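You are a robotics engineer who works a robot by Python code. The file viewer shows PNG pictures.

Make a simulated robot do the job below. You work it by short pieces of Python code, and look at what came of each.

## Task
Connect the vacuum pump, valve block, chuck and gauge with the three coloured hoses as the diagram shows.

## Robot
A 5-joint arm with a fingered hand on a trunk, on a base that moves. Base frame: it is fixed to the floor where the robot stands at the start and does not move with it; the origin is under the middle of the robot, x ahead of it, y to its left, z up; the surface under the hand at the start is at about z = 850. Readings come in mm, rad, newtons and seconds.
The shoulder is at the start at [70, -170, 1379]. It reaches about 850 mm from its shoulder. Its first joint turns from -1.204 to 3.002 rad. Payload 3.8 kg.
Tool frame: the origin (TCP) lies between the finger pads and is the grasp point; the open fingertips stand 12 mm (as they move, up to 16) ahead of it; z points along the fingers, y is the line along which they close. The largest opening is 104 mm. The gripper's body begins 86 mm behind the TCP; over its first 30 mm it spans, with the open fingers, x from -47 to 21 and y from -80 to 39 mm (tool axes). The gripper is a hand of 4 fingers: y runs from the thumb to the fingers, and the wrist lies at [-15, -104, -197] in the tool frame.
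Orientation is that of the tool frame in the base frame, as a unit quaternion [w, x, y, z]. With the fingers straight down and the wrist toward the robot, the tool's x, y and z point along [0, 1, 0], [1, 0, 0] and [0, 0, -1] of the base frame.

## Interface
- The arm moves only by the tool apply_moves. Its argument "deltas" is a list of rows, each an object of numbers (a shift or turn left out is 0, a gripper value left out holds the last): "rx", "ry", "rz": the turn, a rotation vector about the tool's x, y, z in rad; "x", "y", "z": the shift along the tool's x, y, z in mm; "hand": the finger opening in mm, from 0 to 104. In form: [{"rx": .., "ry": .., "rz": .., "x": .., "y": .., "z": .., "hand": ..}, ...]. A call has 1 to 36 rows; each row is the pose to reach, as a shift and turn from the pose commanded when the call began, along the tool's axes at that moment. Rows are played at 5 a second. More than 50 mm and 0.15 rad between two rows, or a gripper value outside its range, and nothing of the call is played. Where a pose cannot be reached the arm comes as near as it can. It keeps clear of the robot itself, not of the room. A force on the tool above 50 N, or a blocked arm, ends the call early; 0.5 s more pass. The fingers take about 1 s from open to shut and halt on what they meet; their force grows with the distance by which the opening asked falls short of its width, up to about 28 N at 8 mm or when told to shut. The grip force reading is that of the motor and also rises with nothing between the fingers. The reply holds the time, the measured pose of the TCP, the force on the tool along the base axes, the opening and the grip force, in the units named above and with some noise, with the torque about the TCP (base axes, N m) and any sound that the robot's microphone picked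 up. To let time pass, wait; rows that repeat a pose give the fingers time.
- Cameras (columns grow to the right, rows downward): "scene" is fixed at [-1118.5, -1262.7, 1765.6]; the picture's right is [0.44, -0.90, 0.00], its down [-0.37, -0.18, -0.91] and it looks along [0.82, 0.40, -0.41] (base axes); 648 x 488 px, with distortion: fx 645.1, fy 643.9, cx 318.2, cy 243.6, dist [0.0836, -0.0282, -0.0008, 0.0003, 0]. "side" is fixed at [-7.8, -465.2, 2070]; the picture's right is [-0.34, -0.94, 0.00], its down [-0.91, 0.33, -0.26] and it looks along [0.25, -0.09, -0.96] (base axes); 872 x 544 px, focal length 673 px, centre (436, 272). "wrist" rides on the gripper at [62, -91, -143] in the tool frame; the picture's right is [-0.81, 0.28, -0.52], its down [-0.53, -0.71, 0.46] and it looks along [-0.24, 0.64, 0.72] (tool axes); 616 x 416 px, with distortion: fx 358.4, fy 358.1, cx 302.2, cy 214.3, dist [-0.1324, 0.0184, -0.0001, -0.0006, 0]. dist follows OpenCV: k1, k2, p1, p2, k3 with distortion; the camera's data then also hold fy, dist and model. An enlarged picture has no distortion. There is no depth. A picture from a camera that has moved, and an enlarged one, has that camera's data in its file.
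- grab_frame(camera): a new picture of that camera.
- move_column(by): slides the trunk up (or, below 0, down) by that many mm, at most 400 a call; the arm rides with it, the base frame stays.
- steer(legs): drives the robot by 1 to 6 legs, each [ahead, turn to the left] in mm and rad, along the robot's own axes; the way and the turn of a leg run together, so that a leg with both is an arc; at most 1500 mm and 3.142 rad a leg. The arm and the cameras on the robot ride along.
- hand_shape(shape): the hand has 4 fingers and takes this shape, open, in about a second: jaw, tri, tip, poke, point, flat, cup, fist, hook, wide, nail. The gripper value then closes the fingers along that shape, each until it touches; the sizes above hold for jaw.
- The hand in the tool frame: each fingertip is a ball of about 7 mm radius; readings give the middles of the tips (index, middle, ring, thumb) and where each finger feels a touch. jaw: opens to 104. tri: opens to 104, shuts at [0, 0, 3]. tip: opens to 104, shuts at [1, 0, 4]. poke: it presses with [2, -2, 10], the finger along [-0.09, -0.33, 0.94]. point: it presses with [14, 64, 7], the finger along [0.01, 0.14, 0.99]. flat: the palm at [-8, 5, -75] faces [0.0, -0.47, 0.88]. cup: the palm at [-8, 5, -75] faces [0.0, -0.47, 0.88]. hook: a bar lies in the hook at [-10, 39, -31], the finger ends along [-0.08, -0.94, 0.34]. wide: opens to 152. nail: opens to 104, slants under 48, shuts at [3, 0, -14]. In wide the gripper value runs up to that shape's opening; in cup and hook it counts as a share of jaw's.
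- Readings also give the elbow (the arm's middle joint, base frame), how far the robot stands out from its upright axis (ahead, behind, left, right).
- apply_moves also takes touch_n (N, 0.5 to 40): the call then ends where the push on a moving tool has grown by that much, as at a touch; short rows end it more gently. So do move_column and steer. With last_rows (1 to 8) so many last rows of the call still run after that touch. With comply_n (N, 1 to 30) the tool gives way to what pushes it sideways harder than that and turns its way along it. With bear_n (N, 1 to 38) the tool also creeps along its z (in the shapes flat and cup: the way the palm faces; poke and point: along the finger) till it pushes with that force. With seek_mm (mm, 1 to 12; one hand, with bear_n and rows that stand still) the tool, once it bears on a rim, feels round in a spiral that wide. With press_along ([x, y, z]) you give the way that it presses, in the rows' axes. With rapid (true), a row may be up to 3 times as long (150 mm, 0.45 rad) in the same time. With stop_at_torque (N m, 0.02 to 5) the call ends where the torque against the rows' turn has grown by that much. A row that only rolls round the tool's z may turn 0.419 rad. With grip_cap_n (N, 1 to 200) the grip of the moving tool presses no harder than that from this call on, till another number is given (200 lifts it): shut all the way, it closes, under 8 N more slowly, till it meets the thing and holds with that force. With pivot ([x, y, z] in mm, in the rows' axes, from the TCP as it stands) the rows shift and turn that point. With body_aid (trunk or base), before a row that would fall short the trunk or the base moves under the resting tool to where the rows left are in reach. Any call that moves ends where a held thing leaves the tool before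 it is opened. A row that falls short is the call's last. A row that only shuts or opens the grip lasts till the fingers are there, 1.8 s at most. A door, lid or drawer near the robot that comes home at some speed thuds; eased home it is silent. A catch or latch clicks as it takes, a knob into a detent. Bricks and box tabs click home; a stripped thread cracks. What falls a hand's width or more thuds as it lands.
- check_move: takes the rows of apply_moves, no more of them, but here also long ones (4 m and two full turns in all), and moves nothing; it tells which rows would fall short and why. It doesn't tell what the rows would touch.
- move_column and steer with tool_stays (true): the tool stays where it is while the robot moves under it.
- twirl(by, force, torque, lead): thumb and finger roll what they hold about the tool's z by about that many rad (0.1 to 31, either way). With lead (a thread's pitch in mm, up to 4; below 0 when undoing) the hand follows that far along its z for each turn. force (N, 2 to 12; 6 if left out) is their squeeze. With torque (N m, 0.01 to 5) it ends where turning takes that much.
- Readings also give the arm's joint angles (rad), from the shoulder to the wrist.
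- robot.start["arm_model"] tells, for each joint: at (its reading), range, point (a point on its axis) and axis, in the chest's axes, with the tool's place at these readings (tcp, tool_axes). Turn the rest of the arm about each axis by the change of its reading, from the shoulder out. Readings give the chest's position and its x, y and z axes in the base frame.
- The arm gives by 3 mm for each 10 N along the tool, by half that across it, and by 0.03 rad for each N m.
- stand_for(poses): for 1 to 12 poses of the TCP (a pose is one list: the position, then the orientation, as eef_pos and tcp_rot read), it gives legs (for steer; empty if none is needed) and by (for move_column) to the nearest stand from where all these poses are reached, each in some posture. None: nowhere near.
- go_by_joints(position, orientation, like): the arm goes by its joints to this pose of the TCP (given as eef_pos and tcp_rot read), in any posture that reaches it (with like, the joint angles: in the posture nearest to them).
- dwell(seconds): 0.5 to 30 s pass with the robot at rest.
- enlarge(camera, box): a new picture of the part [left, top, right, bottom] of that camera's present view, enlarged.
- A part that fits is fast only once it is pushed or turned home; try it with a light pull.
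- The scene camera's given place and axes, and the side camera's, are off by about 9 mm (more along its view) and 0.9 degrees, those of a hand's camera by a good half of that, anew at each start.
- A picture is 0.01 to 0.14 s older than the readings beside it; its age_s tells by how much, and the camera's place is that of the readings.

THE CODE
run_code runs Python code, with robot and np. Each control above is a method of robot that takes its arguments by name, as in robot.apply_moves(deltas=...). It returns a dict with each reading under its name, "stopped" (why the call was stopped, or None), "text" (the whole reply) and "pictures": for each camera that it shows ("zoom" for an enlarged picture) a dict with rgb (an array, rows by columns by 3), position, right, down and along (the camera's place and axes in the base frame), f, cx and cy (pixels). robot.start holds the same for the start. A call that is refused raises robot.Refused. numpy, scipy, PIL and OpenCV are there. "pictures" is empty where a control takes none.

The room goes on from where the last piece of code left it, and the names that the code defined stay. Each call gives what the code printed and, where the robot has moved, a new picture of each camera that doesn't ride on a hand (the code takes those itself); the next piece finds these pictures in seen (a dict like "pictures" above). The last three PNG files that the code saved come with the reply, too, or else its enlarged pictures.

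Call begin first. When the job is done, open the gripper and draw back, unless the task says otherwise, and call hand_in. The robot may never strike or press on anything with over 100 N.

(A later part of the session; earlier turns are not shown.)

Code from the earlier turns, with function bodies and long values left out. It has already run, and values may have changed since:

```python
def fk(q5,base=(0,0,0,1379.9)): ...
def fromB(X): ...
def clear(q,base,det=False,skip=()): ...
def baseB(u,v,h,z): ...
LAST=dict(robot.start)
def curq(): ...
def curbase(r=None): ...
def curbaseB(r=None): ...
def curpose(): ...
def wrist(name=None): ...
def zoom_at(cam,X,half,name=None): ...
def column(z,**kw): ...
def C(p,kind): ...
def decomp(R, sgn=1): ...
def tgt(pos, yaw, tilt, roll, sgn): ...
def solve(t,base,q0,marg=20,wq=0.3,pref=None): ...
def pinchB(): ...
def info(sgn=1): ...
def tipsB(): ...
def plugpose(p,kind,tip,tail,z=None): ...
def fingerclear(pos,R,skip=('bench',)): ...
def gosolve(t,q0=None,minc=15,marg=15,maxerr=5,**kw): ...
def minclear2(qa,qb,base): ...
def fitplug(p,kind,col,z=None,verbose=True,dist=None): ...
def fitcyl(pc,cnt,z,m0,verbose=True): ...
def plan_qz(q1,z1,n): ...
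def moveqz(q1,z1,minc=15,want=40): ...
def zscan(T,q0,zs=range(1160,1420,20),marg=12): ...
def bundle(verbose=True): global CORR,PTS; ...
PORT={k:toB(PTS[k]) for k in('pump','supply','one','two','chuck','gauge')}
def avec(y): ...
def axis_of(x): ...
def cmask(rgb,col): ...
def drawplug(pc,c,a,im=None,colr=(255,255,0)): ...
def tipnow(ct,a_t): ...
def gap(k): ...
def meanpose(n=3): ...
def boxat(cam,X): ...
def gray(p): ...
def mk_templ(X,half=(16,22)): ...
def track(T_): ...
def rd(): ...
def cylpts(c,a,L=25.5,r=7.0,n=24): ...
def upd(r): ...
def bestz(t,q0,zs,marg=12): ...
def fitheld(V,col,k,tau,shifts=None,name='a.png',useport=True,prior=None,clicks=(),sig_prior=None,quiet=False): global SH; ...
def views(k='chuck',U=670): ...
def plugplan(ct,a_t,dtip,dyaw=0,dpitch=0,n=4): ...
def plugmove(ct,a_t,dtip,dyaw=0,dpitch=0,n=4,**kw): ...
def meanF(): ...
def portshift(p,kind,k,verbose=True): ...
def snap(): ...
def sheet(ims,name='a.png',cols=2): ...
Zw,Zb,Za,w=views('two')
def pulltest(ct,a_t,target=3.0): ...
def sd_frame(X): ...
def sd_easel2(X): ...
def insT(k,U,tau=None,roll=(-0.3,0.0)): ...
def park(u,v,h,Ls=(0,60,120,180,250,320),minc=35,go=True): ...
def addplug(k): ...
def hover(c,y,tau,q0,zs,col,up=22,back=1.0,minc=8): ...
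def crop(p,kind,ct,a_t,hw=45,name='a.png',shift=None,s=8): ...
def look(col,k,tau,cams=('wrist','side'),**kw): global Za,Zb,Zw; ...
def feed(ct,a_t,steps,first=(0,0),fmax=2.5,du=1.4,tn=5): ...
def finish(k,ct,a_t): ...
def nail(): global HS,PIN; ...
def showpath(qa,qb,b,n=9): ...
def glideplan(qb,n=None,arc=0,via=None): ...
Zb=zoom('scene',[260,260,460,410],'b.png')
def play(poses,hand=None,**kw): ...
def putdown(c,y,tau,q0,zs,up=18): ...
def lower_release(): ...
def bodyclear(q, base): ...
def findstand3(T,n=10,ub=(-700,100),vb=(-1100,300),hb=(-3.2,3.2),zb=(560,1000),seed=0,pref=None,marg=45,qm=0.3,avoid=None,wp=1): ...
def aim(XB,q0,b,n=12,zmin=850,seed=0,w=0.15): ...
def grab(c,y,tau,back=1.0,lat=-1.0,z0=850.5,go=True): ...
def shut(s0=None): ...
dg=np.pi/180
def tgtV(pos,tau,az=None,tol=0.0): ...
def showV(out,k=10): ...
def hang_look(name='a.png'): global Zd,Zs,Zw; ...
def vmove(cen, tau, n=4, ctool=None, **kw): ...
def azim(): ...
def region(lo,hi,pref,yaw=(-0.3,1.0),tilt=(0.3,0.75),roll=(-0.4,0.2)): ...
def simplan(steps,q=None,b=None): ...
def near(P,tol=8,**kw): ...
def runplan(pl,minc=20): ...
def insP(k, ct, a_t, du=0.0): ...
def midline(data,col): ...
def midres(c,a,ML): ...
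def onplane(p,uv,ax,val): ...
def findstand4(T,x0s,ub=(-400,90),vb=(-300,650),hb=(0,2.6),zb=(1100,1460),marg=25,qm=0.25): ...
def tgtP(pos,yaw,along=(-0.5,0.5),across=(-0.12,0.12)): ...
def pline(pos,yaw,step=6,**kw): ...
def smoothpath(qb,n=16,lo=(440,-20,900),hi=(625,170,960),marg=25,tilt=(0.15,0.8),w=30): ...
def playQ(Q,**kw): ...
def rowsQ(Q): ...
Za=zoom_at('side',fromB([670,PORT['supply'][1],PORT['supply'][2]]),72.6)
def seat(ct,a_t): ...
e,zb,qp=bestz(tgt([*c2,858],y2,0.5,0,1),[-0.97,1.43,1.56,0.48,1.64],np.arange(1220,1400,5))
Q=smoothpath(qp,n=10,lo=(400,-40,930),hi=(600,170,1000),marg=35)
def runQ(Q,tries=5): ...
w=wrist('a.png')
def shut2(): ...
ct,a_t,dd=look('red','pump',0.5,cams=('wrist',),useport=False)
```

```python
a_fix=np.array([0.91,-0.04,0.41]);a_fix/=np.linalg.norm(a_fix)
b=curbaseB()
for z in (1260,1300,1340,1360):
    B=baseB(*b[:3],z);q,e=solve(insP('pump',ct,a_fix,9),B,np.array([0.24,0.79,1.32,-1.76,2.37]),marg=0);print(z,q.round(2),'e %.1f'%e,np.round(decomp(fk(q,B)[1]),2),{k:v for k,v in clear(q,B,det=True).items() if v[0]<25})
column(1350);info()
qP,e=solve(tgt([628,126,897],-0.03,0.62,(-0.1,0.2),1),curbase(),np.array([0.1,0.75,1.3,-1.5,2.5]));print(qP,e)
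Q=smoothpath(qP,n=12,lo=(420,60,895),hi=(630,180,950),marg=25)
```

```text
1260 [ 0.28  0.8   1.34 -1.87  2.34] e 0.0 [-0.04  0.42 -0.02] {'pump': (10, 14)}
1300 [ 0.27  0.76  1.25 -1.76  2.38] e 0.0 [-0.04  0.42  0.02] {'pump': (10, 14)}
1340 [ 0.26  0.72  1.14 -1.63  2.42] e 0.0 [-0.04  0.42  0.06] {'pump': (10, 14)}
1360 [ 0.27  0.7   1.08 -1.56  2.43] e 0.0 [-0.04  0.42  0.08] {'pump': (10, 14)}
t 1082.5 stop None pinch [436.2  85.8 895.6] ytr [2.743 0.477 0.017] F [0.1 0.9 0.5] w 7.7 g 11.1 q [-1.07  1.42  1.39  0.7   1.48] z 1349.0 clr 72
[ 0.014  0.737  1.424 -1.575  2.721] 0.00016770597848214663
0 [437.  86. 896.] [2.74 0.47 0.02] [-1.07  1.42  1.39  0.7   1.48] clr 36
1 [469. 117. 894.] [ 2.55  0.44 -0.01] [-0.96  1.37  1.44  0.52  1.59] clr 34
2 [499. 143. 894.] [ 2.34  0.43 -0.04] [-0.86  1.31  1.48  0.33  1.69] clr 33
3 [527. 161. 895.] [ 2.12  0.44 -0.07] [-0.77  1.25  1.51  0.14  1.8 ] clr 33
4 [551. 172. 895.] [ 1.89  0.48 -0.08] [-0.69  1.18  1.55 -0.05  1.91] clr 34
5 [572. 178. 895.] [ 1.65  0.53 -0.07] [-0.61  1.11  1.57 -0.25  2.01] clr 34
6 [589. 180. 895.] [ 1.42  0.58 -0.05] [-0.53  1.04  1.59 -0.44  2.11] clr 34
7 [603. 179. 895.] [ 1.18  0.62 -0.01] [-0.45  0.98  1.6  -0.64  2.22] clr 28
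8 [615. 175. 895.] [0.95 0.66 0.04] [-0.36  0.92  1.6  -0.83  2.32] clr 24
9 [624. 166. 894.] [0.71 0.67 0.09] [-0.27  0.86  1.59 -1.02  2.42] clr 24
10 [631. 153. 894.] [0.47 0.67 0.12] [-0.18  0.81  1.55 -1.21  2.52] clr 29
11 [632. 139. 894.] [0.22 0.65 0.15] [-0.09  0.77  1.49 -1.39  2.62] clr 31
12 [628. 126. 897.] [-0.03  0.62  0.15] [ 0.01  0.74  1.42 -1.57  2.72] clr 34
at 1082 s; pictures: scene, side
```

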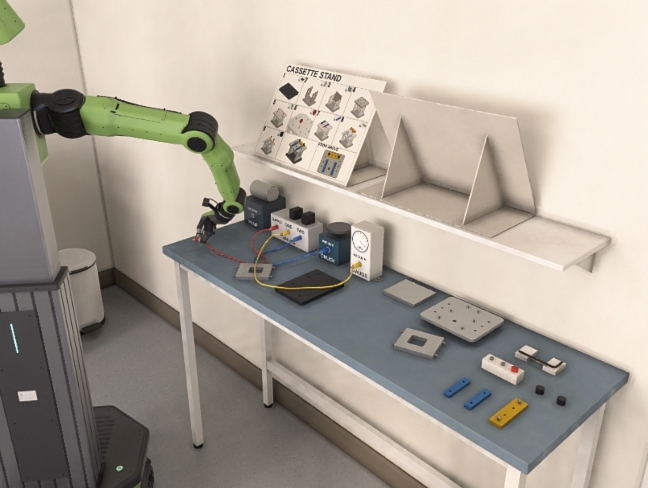

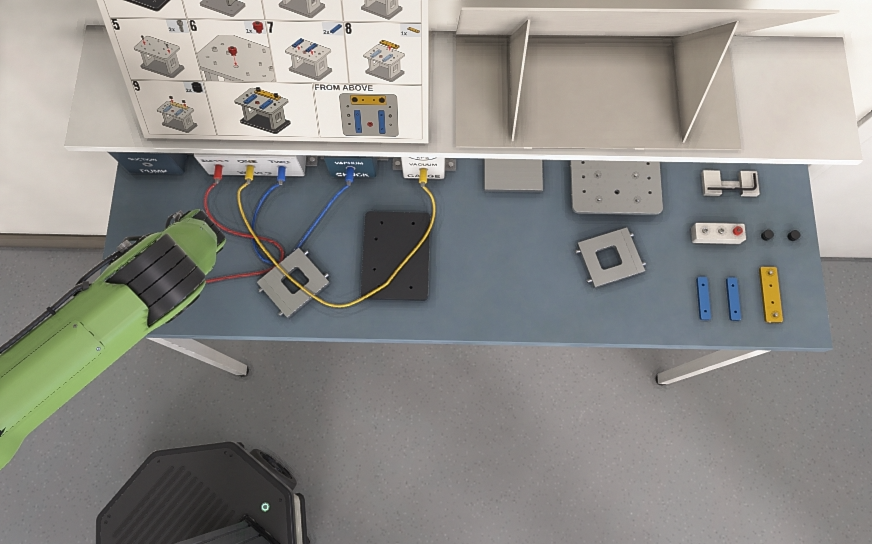

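```python
ok=runQ(Q[:6]);s0=zoom_at('scene',fromB([540,20,860]),70)
if ok and np.linalg.norm(meanF())<2:
    ok=runQ(np.vstack([curq(),Q[6:]]));s1=zoom_at('scene',fromB([540,20,860]),70);sheet([s0,s1],'c.png')
    if ok:
        ct,a_t,dd=look('red','pump',0.43,cams=('wrist','side'));crop(Za,'side',ct,a_t,hw=55,name='b.png',shift=SH['side'],s=5)
```

```text
t 1086.8 stop None pinch [571.5 178.5 895.8] ytr [ 1.651  0.528 -0.08 ] F [-0.4 -0.6  0. ] w 8.1 g 11.6 q [-0.6   1.11  1.57 -0.26  2.  ] z 1350.1 clr 62
t 1093.6 stop None pinch [627.9 126.6 899.7] ytr [-0.03   0.615  0.15 ] F [ 0.4 -0.1 -0.4] w 8.1 g 10.7 q [ 0.02  0.74  1.42 -1.58  2.72] z 1350.1 clr 63
wrist port offset mm [ 1.43 -0.98] score 0.38 px [ 23.1 175.7]
side port offset mm [ 0.55 -0.66] score 0.36 px [459.2 243. ]
side rows 32 len 9.7 width 14.88
centre tool [  7.16  -2.44 -10.05] axis tool [ 0.922 -0.007  0.386] tau 0.396 | yaw -3.2 pitch 12.4 deg tip-port [-25.12   0.03   8.43]
px per mm 15.999774245685224 origin 382 251
at 1094 s; pictures: scene, side, c.png, a.png, b.png
```

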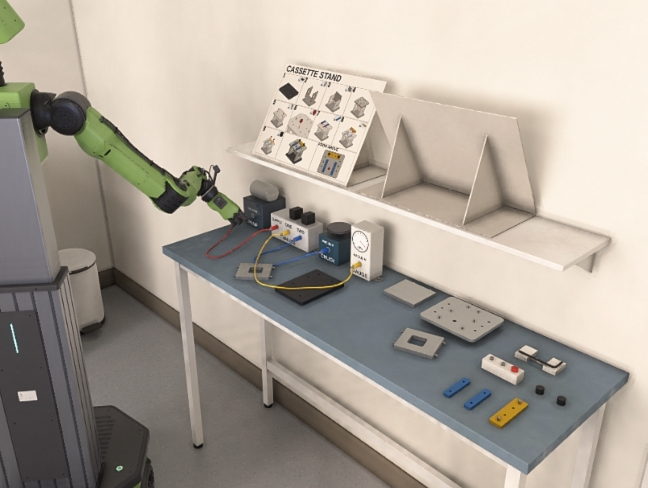

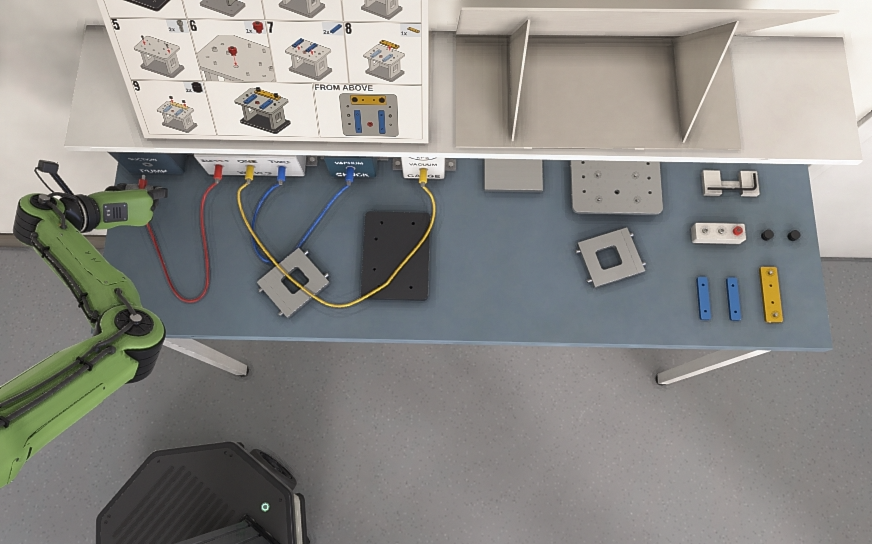

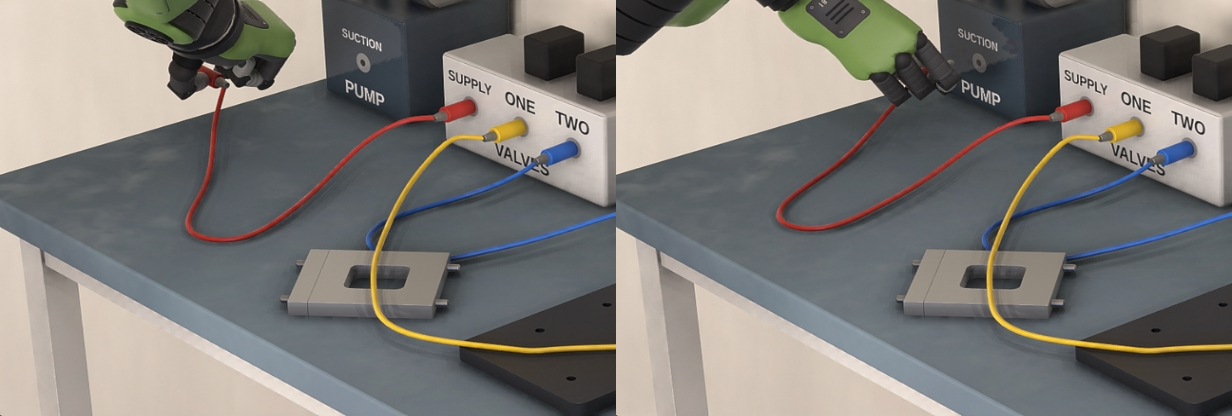

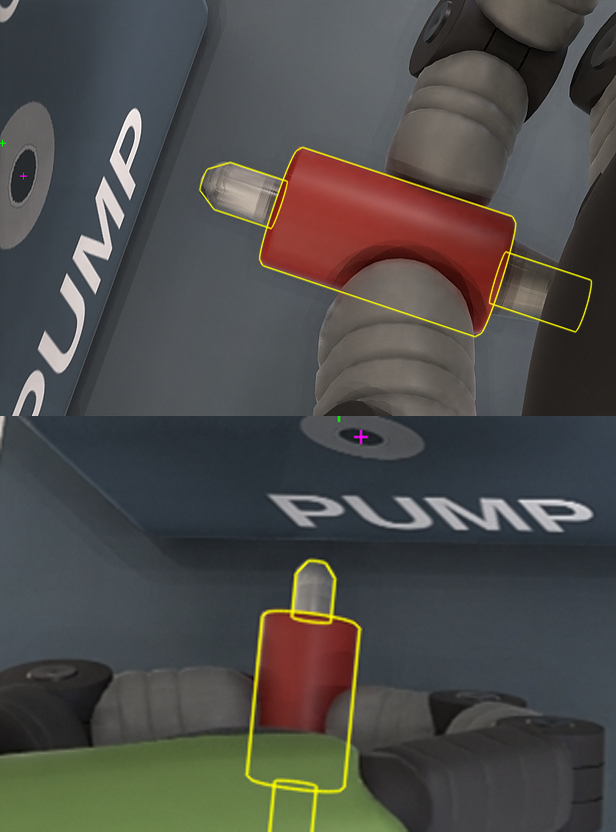

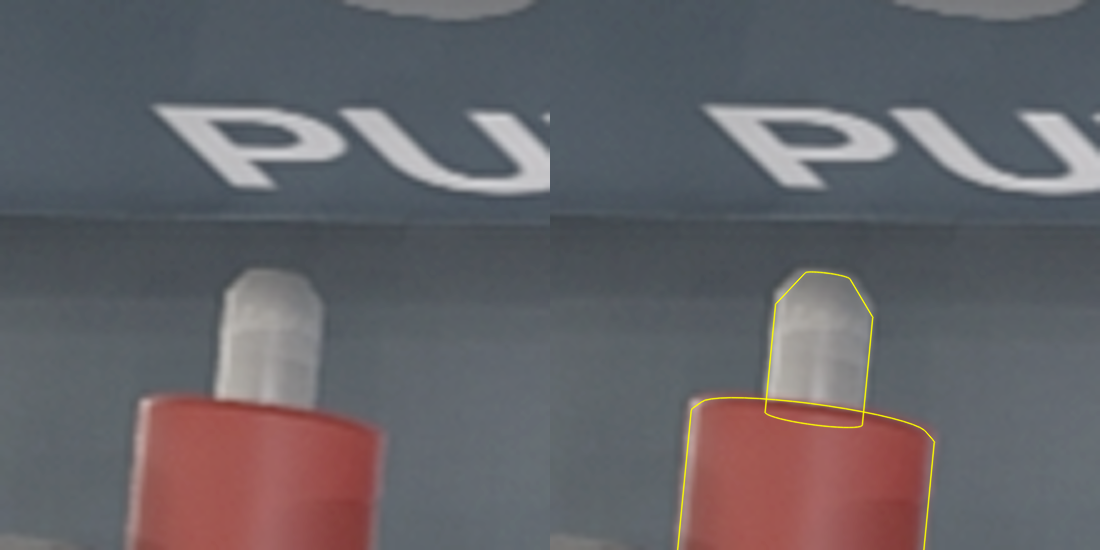

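```python
a_fix=a_t.copy();_,y_,p_=tipnow(ct,a_t)
plugmove(ct,a_t,[-11-dd[0],-dd[1],-dd[2]],-y_,-p_+0.5*dg,n=6,touch_n=3);info()
FIXP={'side':np.array([0.55,-0.66])}
ct,a_t,dd=look('red','pump',0.41,cams=('wrist','side'),shifts=FIXP,prior=(ct,a_fix),sig_prior=1.0)
crop(Za,'side',ct,a_t,hw=45,name='b.png',shift=SH['side'],s=6)
```

```text
asked [14.12 -0.03 -8.43] read [14.54 -0.63 -9.1 ] F [ 0.8 -0.2 -1.4] g 10.6 stop None []
t 1096.4 stop None pinch [642.5 124.8 896.7] ytr [-0.008  0.408  0.031] F [ 0.8 -0.2 -1.4] w 8.2 g 10.6 q [ 0.19  0.72  1.22 -1.65  2.42] z 1350.0 clr 49
wrist port offset mm [ 0.19 -1.15] score 0.26 px [105.4 151.6]
centre tool [  8.73  -1.94 -10.41] axis tool [0.932 0.035 0.362] tau 0.371 | yaw -2.5 pitch 2.2 deg tip-port [-9.35 -2.08  0.95]
px per mm 19.086943616408092 origin 416 224
at 1097 s; pictures: scene, side, a.png, b.png
```

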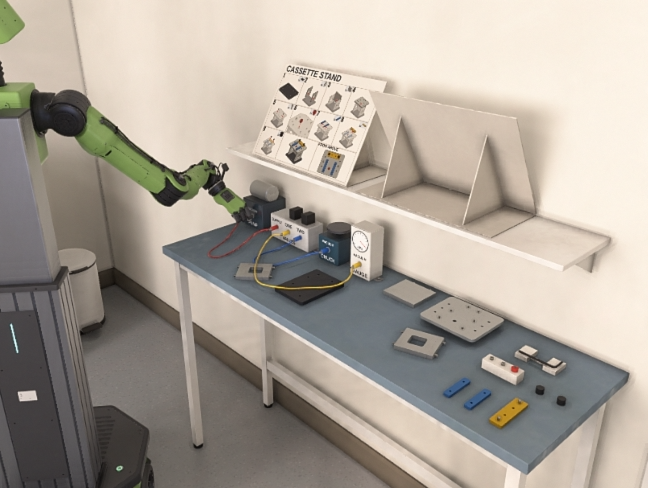

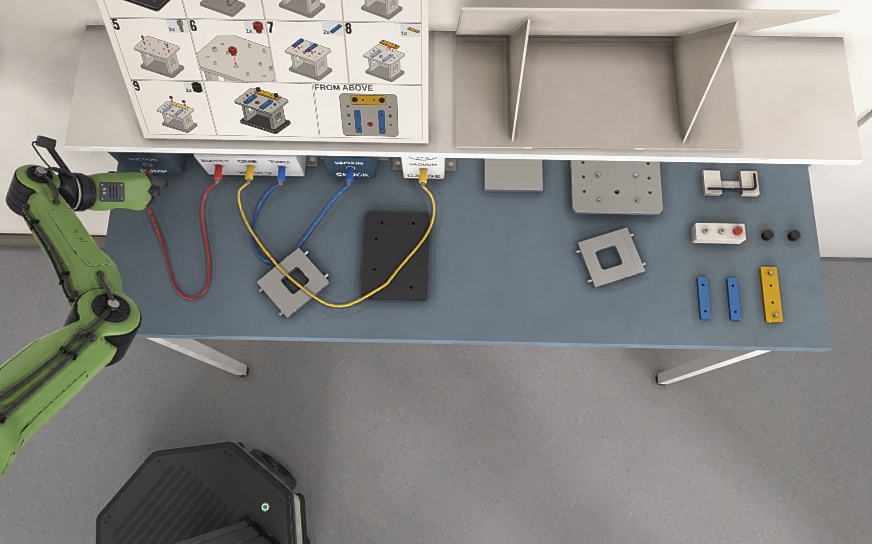

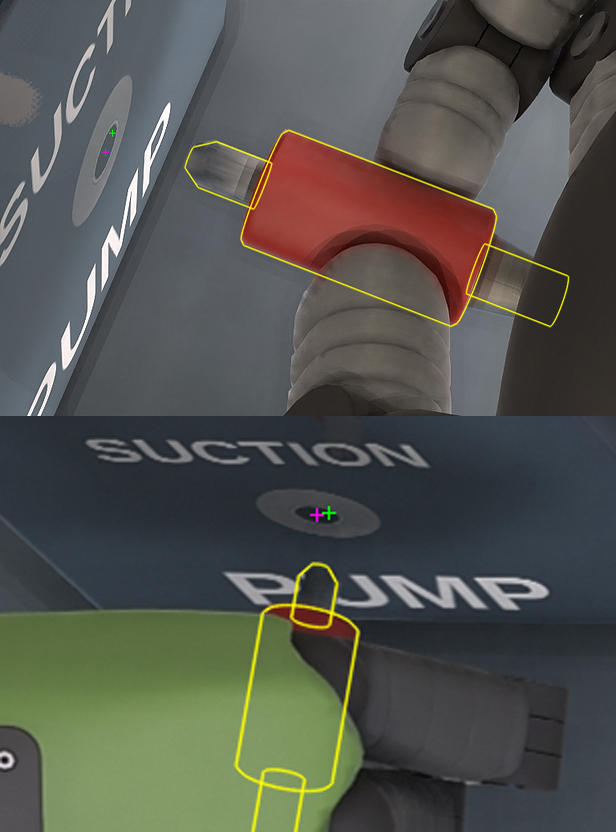

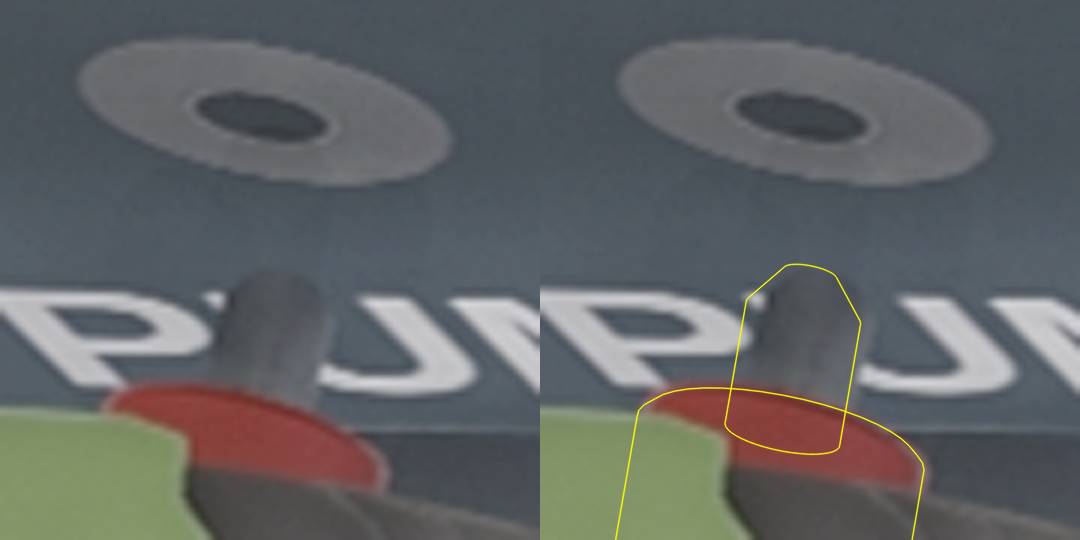

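```python
plugmove(ct,a_t,[4.8,2.3,-0.7],2.6*dg,-1.3*dg,n=4,touch_n=3);info()
def look2(col,k,tau,fix,prior,sig=1.0):
    global Zw,Zb,Za
    Zw,Zb,Za,w=views(k);d,con,_=portshift(Zw,'wrist',k,verbose=True);ppm=Zw['f']/((fromB(PORT[k])-C(Zw,'wrist')['position'])@C(Zw,'wrist')['along'])
    p,R=curpose();c0=p+R@prior[0];ppm=Zw['f']/((c0-C(Zw,'wrist')['position'])@C(Zw,'wrist')['along'])
    o=fitheld([(Zw,'wrist'),(Za,'side')],col,k,tau,shifts={'side':fix['side'],'wrist':d/ppm},prior=prior,sig_prior=sig)
    crop(Za,'side',o[0],o[1],hw=45,name='b.png',shift=SH['side'],s=6);return o
ct,a_t,dd=look2('red','pump',0.39,FIXP,(ct,a_t))
```

```text
asked [ 4.8  2.3 -0.7] read [ 3.99  2.36 -0.69] F [ 0.1  0.5 -0.4] g 10.6 stop None []
t 1098.8 stop None pinch [646.5 125.8 896.9] ytr [0.038 0.384 0.022] F [ 0.1  0.5 -0.4] w 8.2 g 10.6 q [ 0.2   0.72  1.21 -1.63  2.37] z 1350.1 clr 44
wrist port offset mm [-0.03 -0.53] score 0.19 px [143.4 144.3]
centre tool [  7.32  -2.33 -10.21] axis tool [ 0.919 -0.008  0.395] tau 0.406 | yaw 2.7 pitch -1.3 deg tip-port [-6.73  1.55 -1.41]
px per mm 19.061483470956 origin 408 219
at 1099 s; pictures: scene, side, a.png, b.png
```

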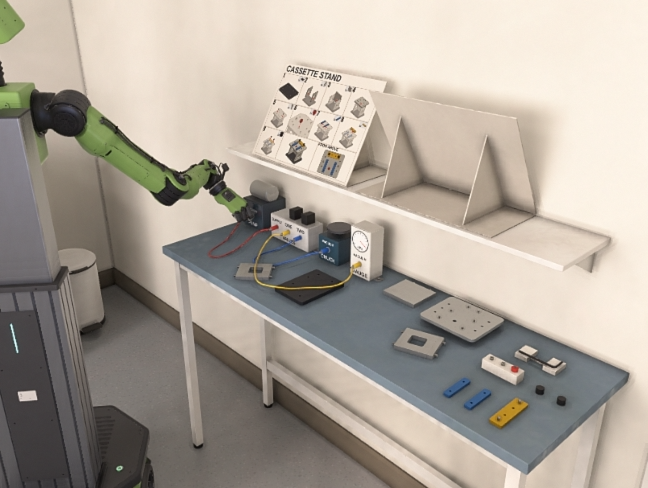

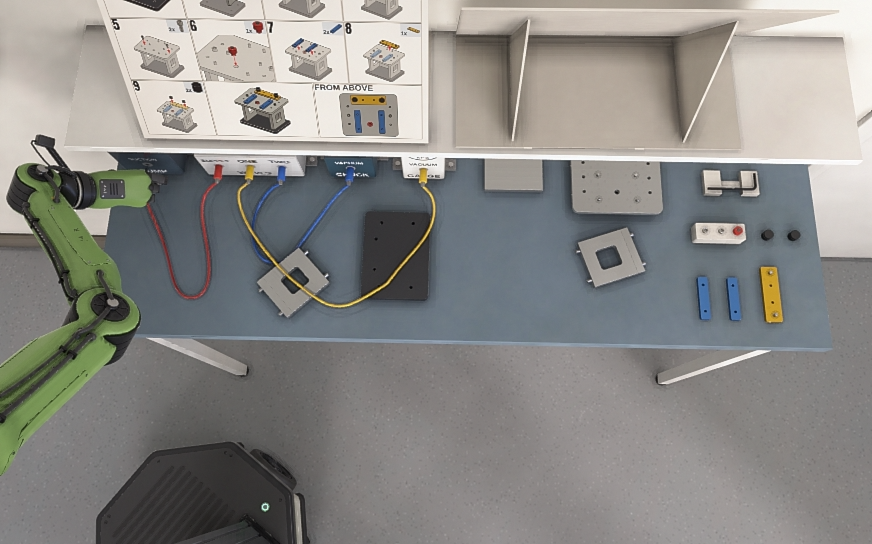

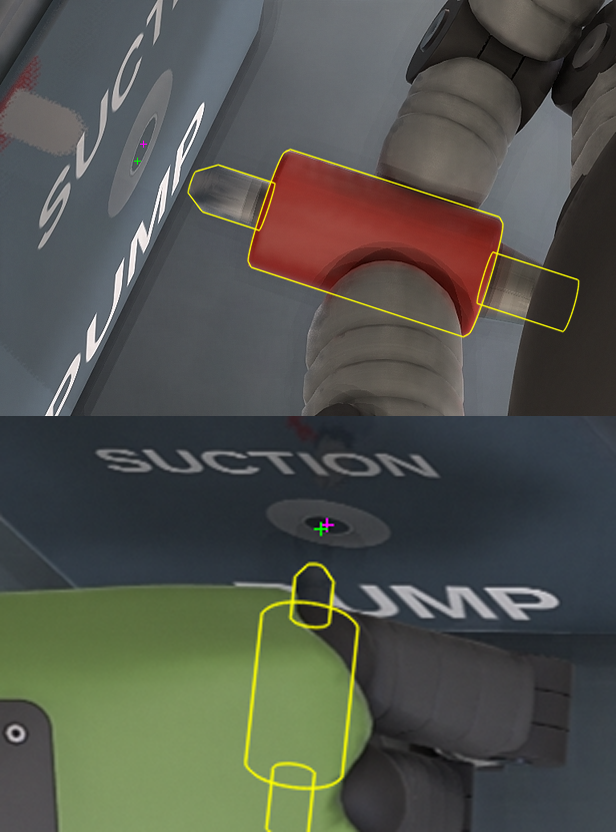

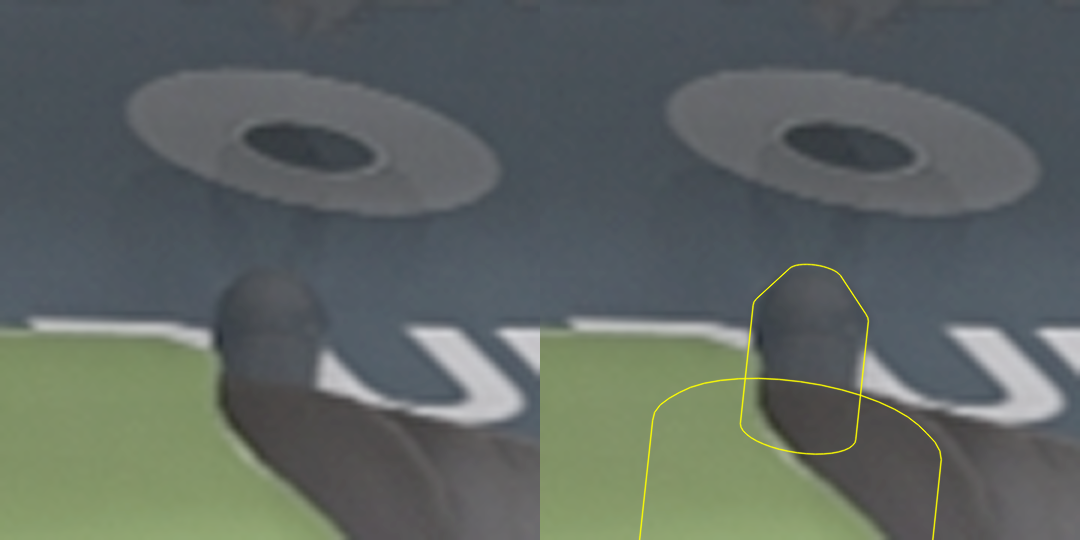

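```python
plugmove(ct,a_t,[3.0,-1.4,1.2],-2.0*dg,1.4*dg,n=4,touch_n=3);info()
ct2,a_t2,dd=look2('red','pump',0.4,FIXP,(ct,a_t))
```

```text
asked [ 3.  -1.4  1.2] read [ 3.36 -1.86 -0.8 ] F [ 0.3  0.4 -0.7] g 10.9 stop None []
t 1100.4 stop None pinch [649.6 125.  895.4] ytr [-0.001  0.403  0.037] F [ 0.3  0.4 -0.7] w 8.2 g 10.9 q [ 0.22  0.72  1.19 -1.63  2.4 ] z 1350.1 clr 42
wrist port offset mm [ 1.16 -1.31] score 0.14 px [173.6 158.9]
centre tool [  7.17  -2.87 -10.72] axis tool [ 0.913 -0.005  0.408] tau 0.421 | yaw 0.3 pitch -1.0 deg tip-port [-3.89  0.1  -2.08]
px per mm 19.039208565880568 origin 415 212
at 1101 s; pictures: scene, side, a.png, b.png
```

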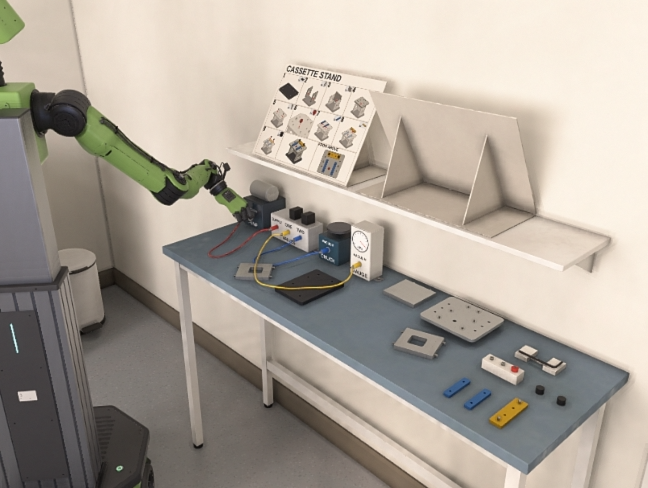

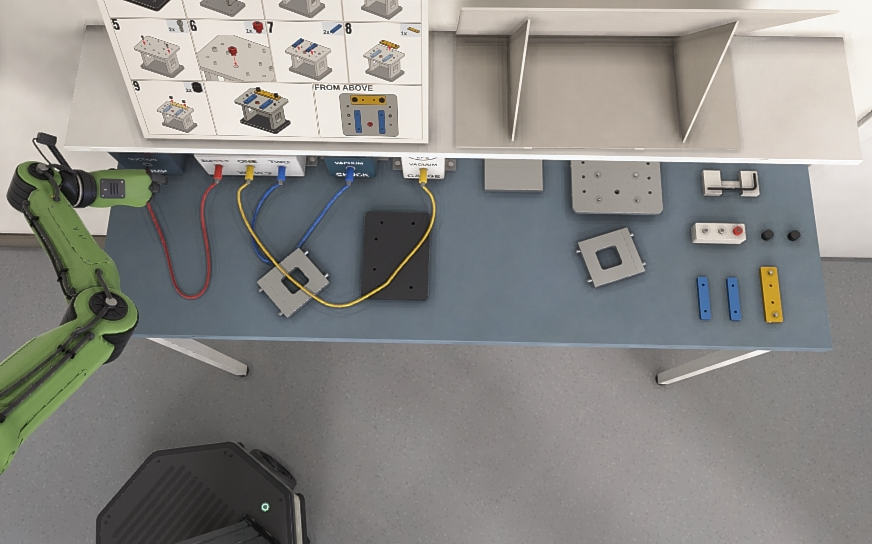

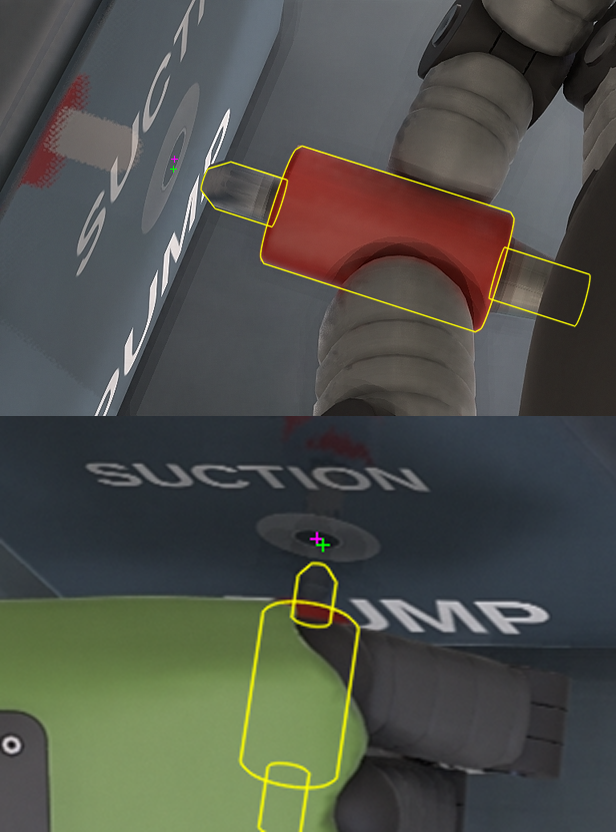

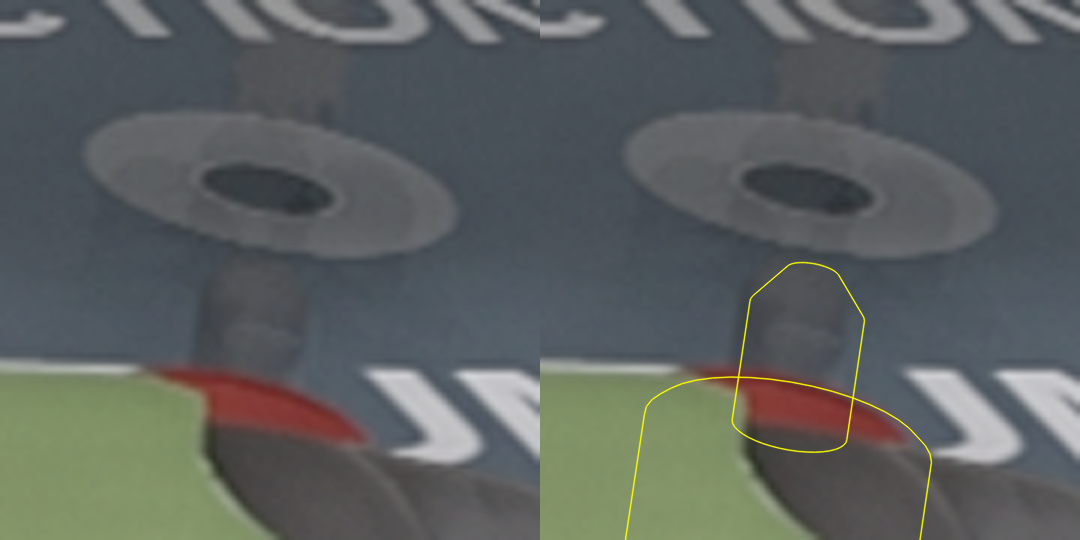

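```python
import inspect
print(ct,a_t, FIXP if 'FIXP' in globals() else None)
print(tipnow(ct,a_t) if True else None)
```

```text
[  7.317  -2.328 -10.208] [ 0.919 -0.008  0.395] {'side': array([ 0.55, -0.66])}
(array([677.409, 127.443, 893.371]), np.float64(0.006998912636158915), np.float64(-0.0030021260528616243))
at 1101 s; pictures: none, as the robot has not moved
```

```python
r=plugmove(ct,a_t,[1.0,-0.3,+1.6],0,+0.8*dg,n=3,touch_n=3)
o=look2('red','pump',0.4,FIXP,(ct,a_t))
print(o[0],o[1],PORT['pump'],tipnow(ct,a_t))
```

```text
asked [ 1.  -0.3  1.6] read [1.57 1.25 1.83] F [-0.5  0.5  0.1] g 10.7 stop None []
wrist port offset mm [ 0.94 -1.09] score 0.14 px [186.6 163.5]
centre tool [  7.38  -1.7  -11.29] axis tool [ 0.914 -0.005  0.405] tau 0.417 | yaw 0.3 pitch 0.4 deg tip-port [-2.46  0.11  0.17]
px per mm 19.058412307782987 origin 413 205
[  7.384  -1.695 -11.294] [ 0.914 -0.005  0.405] [680.961 127.818 895.575] (array([678.886, 128.659, 895.005]), np.float64(0.007808208713147851), np.float64(0.017985968220828607))
at 1103 s; pictures: scene, side, a.png, b.png
```

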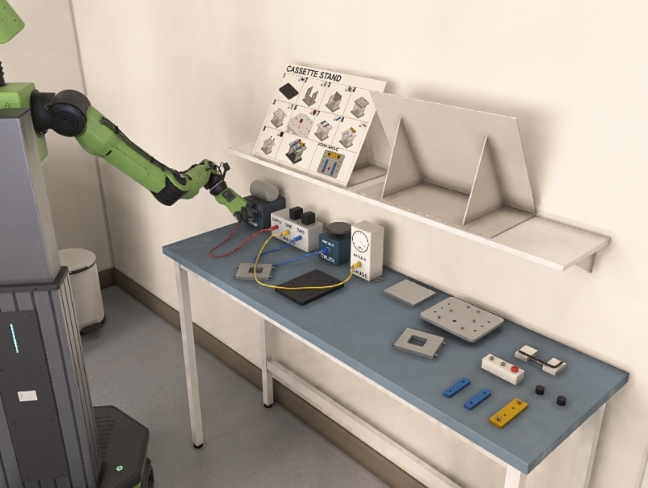

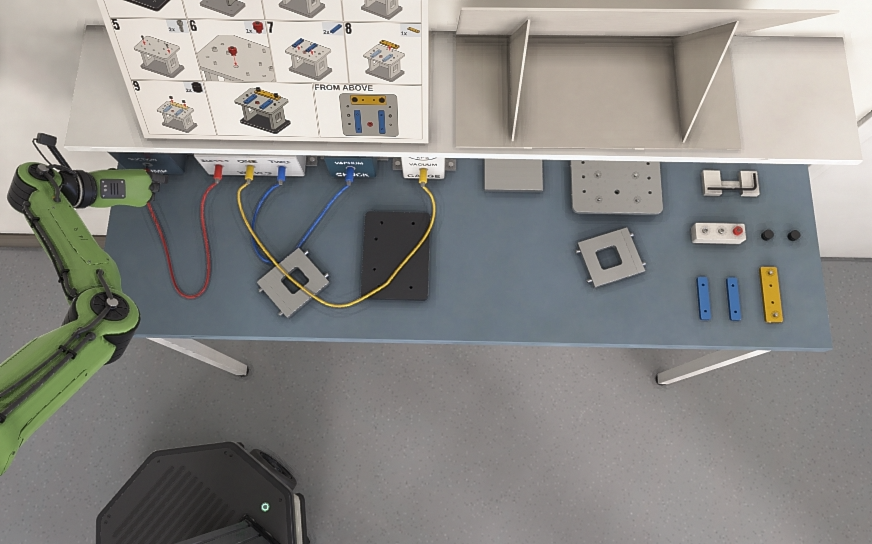

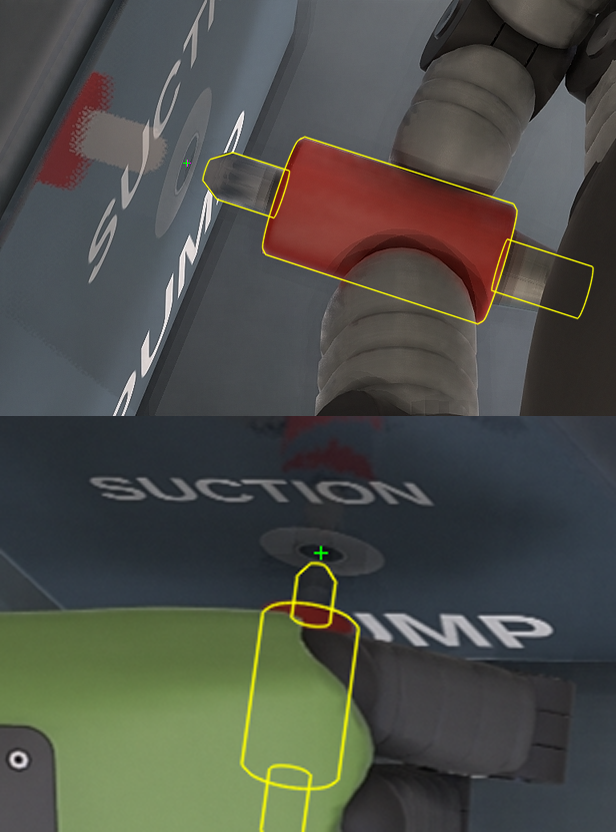

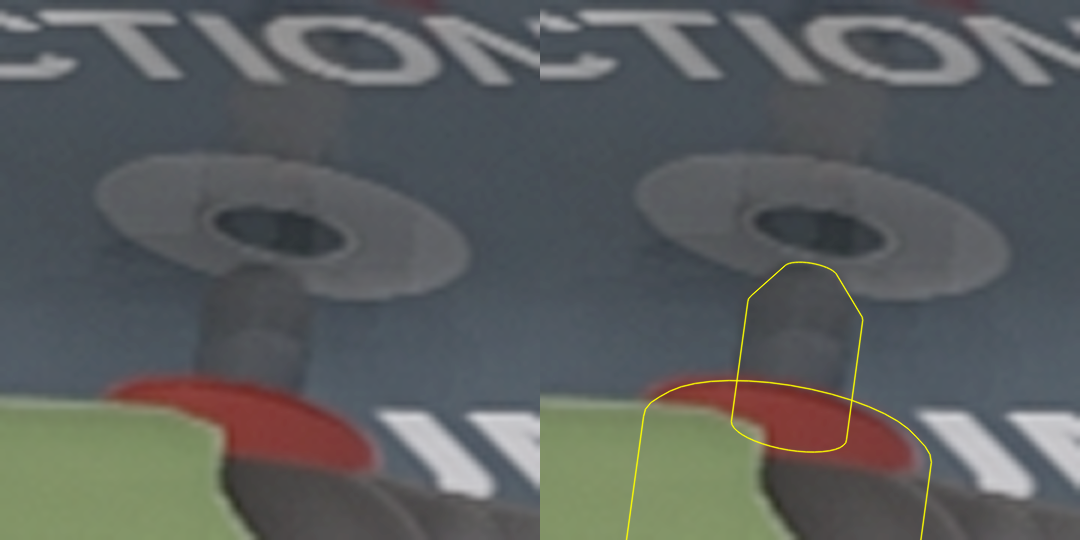

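```python
ct,a_t=o[0],o[1]
F0=(meanF()+meanF())/2;print(F0)
feed(ct,a_t,4,first=(-0.5,-0.1))
Za=zoom_at('side',fromB([670,PORT['pump'][1],PORT['pump'][2]]),72.6);crop(Za,'side',ct,a_t,hw=45,name='b.png',shift=SH['side'],s=6)
print(tipnow(ct,a_t))
```

```text
[0.17  0.045 0.   ]
asked [ 1.4 -0.5 -0.1] read [ 0.82 -1.83  1.3 ] F [ 0.3 -0.5  0.3] g 10.5 stop None []
   F [ 0.34 -0.22  0.06] w 8.2
asked [1.4 0.  0. ] read [ 2.12  0.26 -0.17] F [-0.7 -1.3 -0.8] g 11.0 stop None []
   F [-1.   -1.04 -0.11] w 8.2
asked [ 1.4  -0.22  0.  ] read [-0.07 -1.21  0.2 ] F [-1.8 -1.8  0.1] g 11.3 stop None []
   F [-1.41 -1.34 -0.29] w 7.4
asked [ 1.4  -0.33  0.  ] read [3.25 1.55 1.26] F [-2.8 -1.2 -0.5] g 22.6 stop None []
   F [-2.67 -0.55 -0.91] w 7.3
px per mm 19.062364755179043 origin 416 185
(array([684.468, 126.993, 897.594]), np.float64(0.005672524372400202), np.float64(0.004526665166543341))
at 1110 s; pictures: scene, side, a.png, b.png
```

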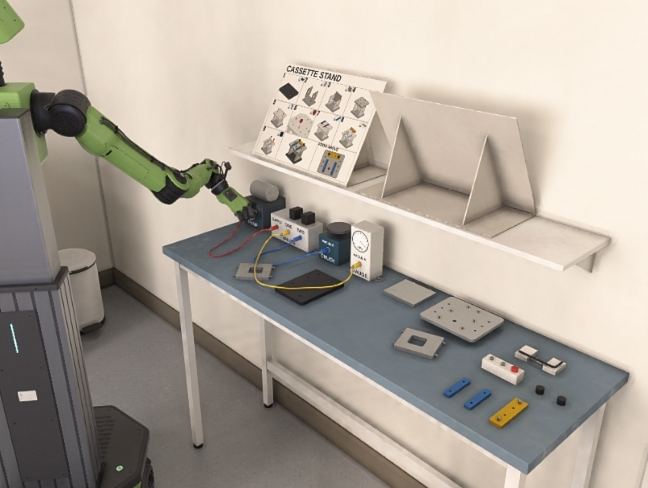

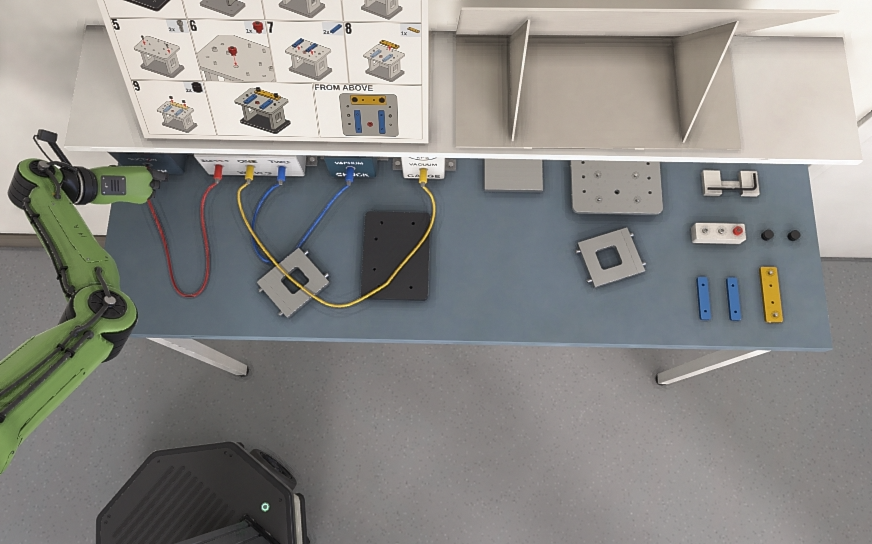

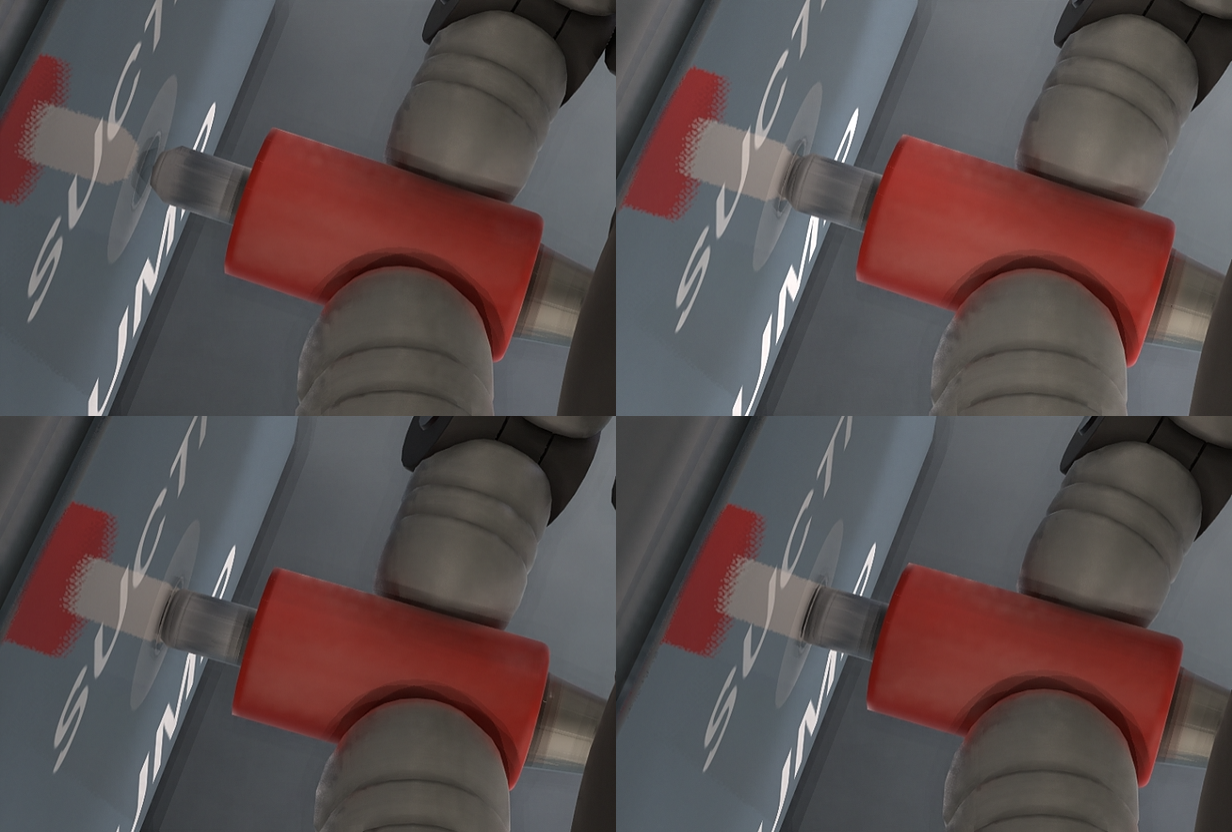

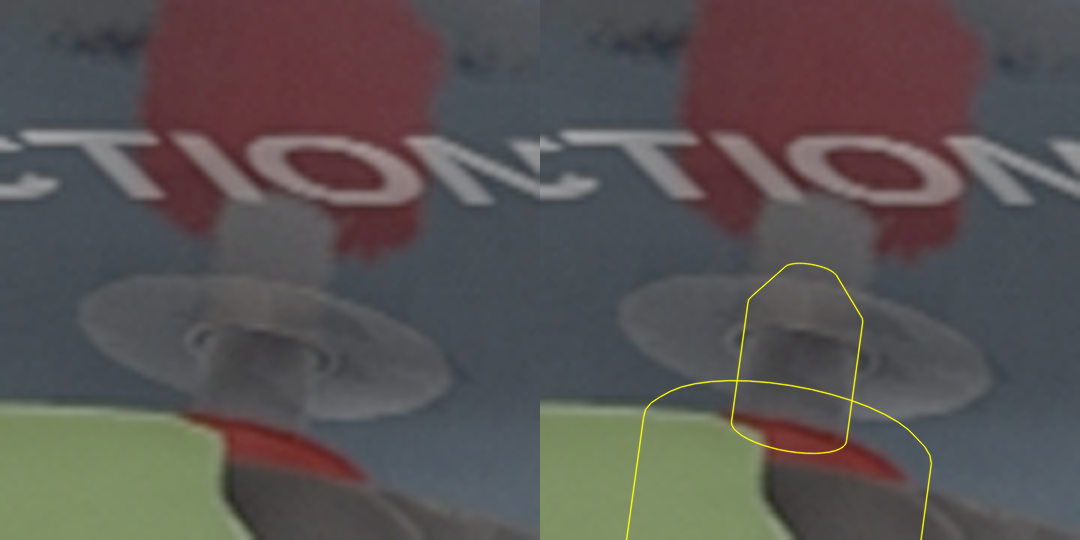

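```python
h=feed(ct,a_t,3,first=(-0.1,-0.25),fmax=6,tn=6);print(h)
```

```text
asked [ 1.4  -0.1  -0.25] read [ 0.4  -1.03 -0.7 ] F [-4.6  0.5 -1.1] g 23.7 stop None []
   F [-4.07  0.02 -0.5 ] w 7.3
asked [ 1.4   0.   -0.03] read [ 0.51 -0.18 -0.1 ] F [-4.3 -0.5 -0.6] g 23.9 stop None []
   F [-4.39 -0.25 -0.51] w 7.3
asked [ 1.4   0.   -0.04] read [ 1.75 -0.26  0.85] F [-5.  -0.9 -0.9] g 24.1 stop None []
   F [-6.9  -0.58 -0.52] w 7.4
False
at 1114 s; pictures: scene, side, a.png
```

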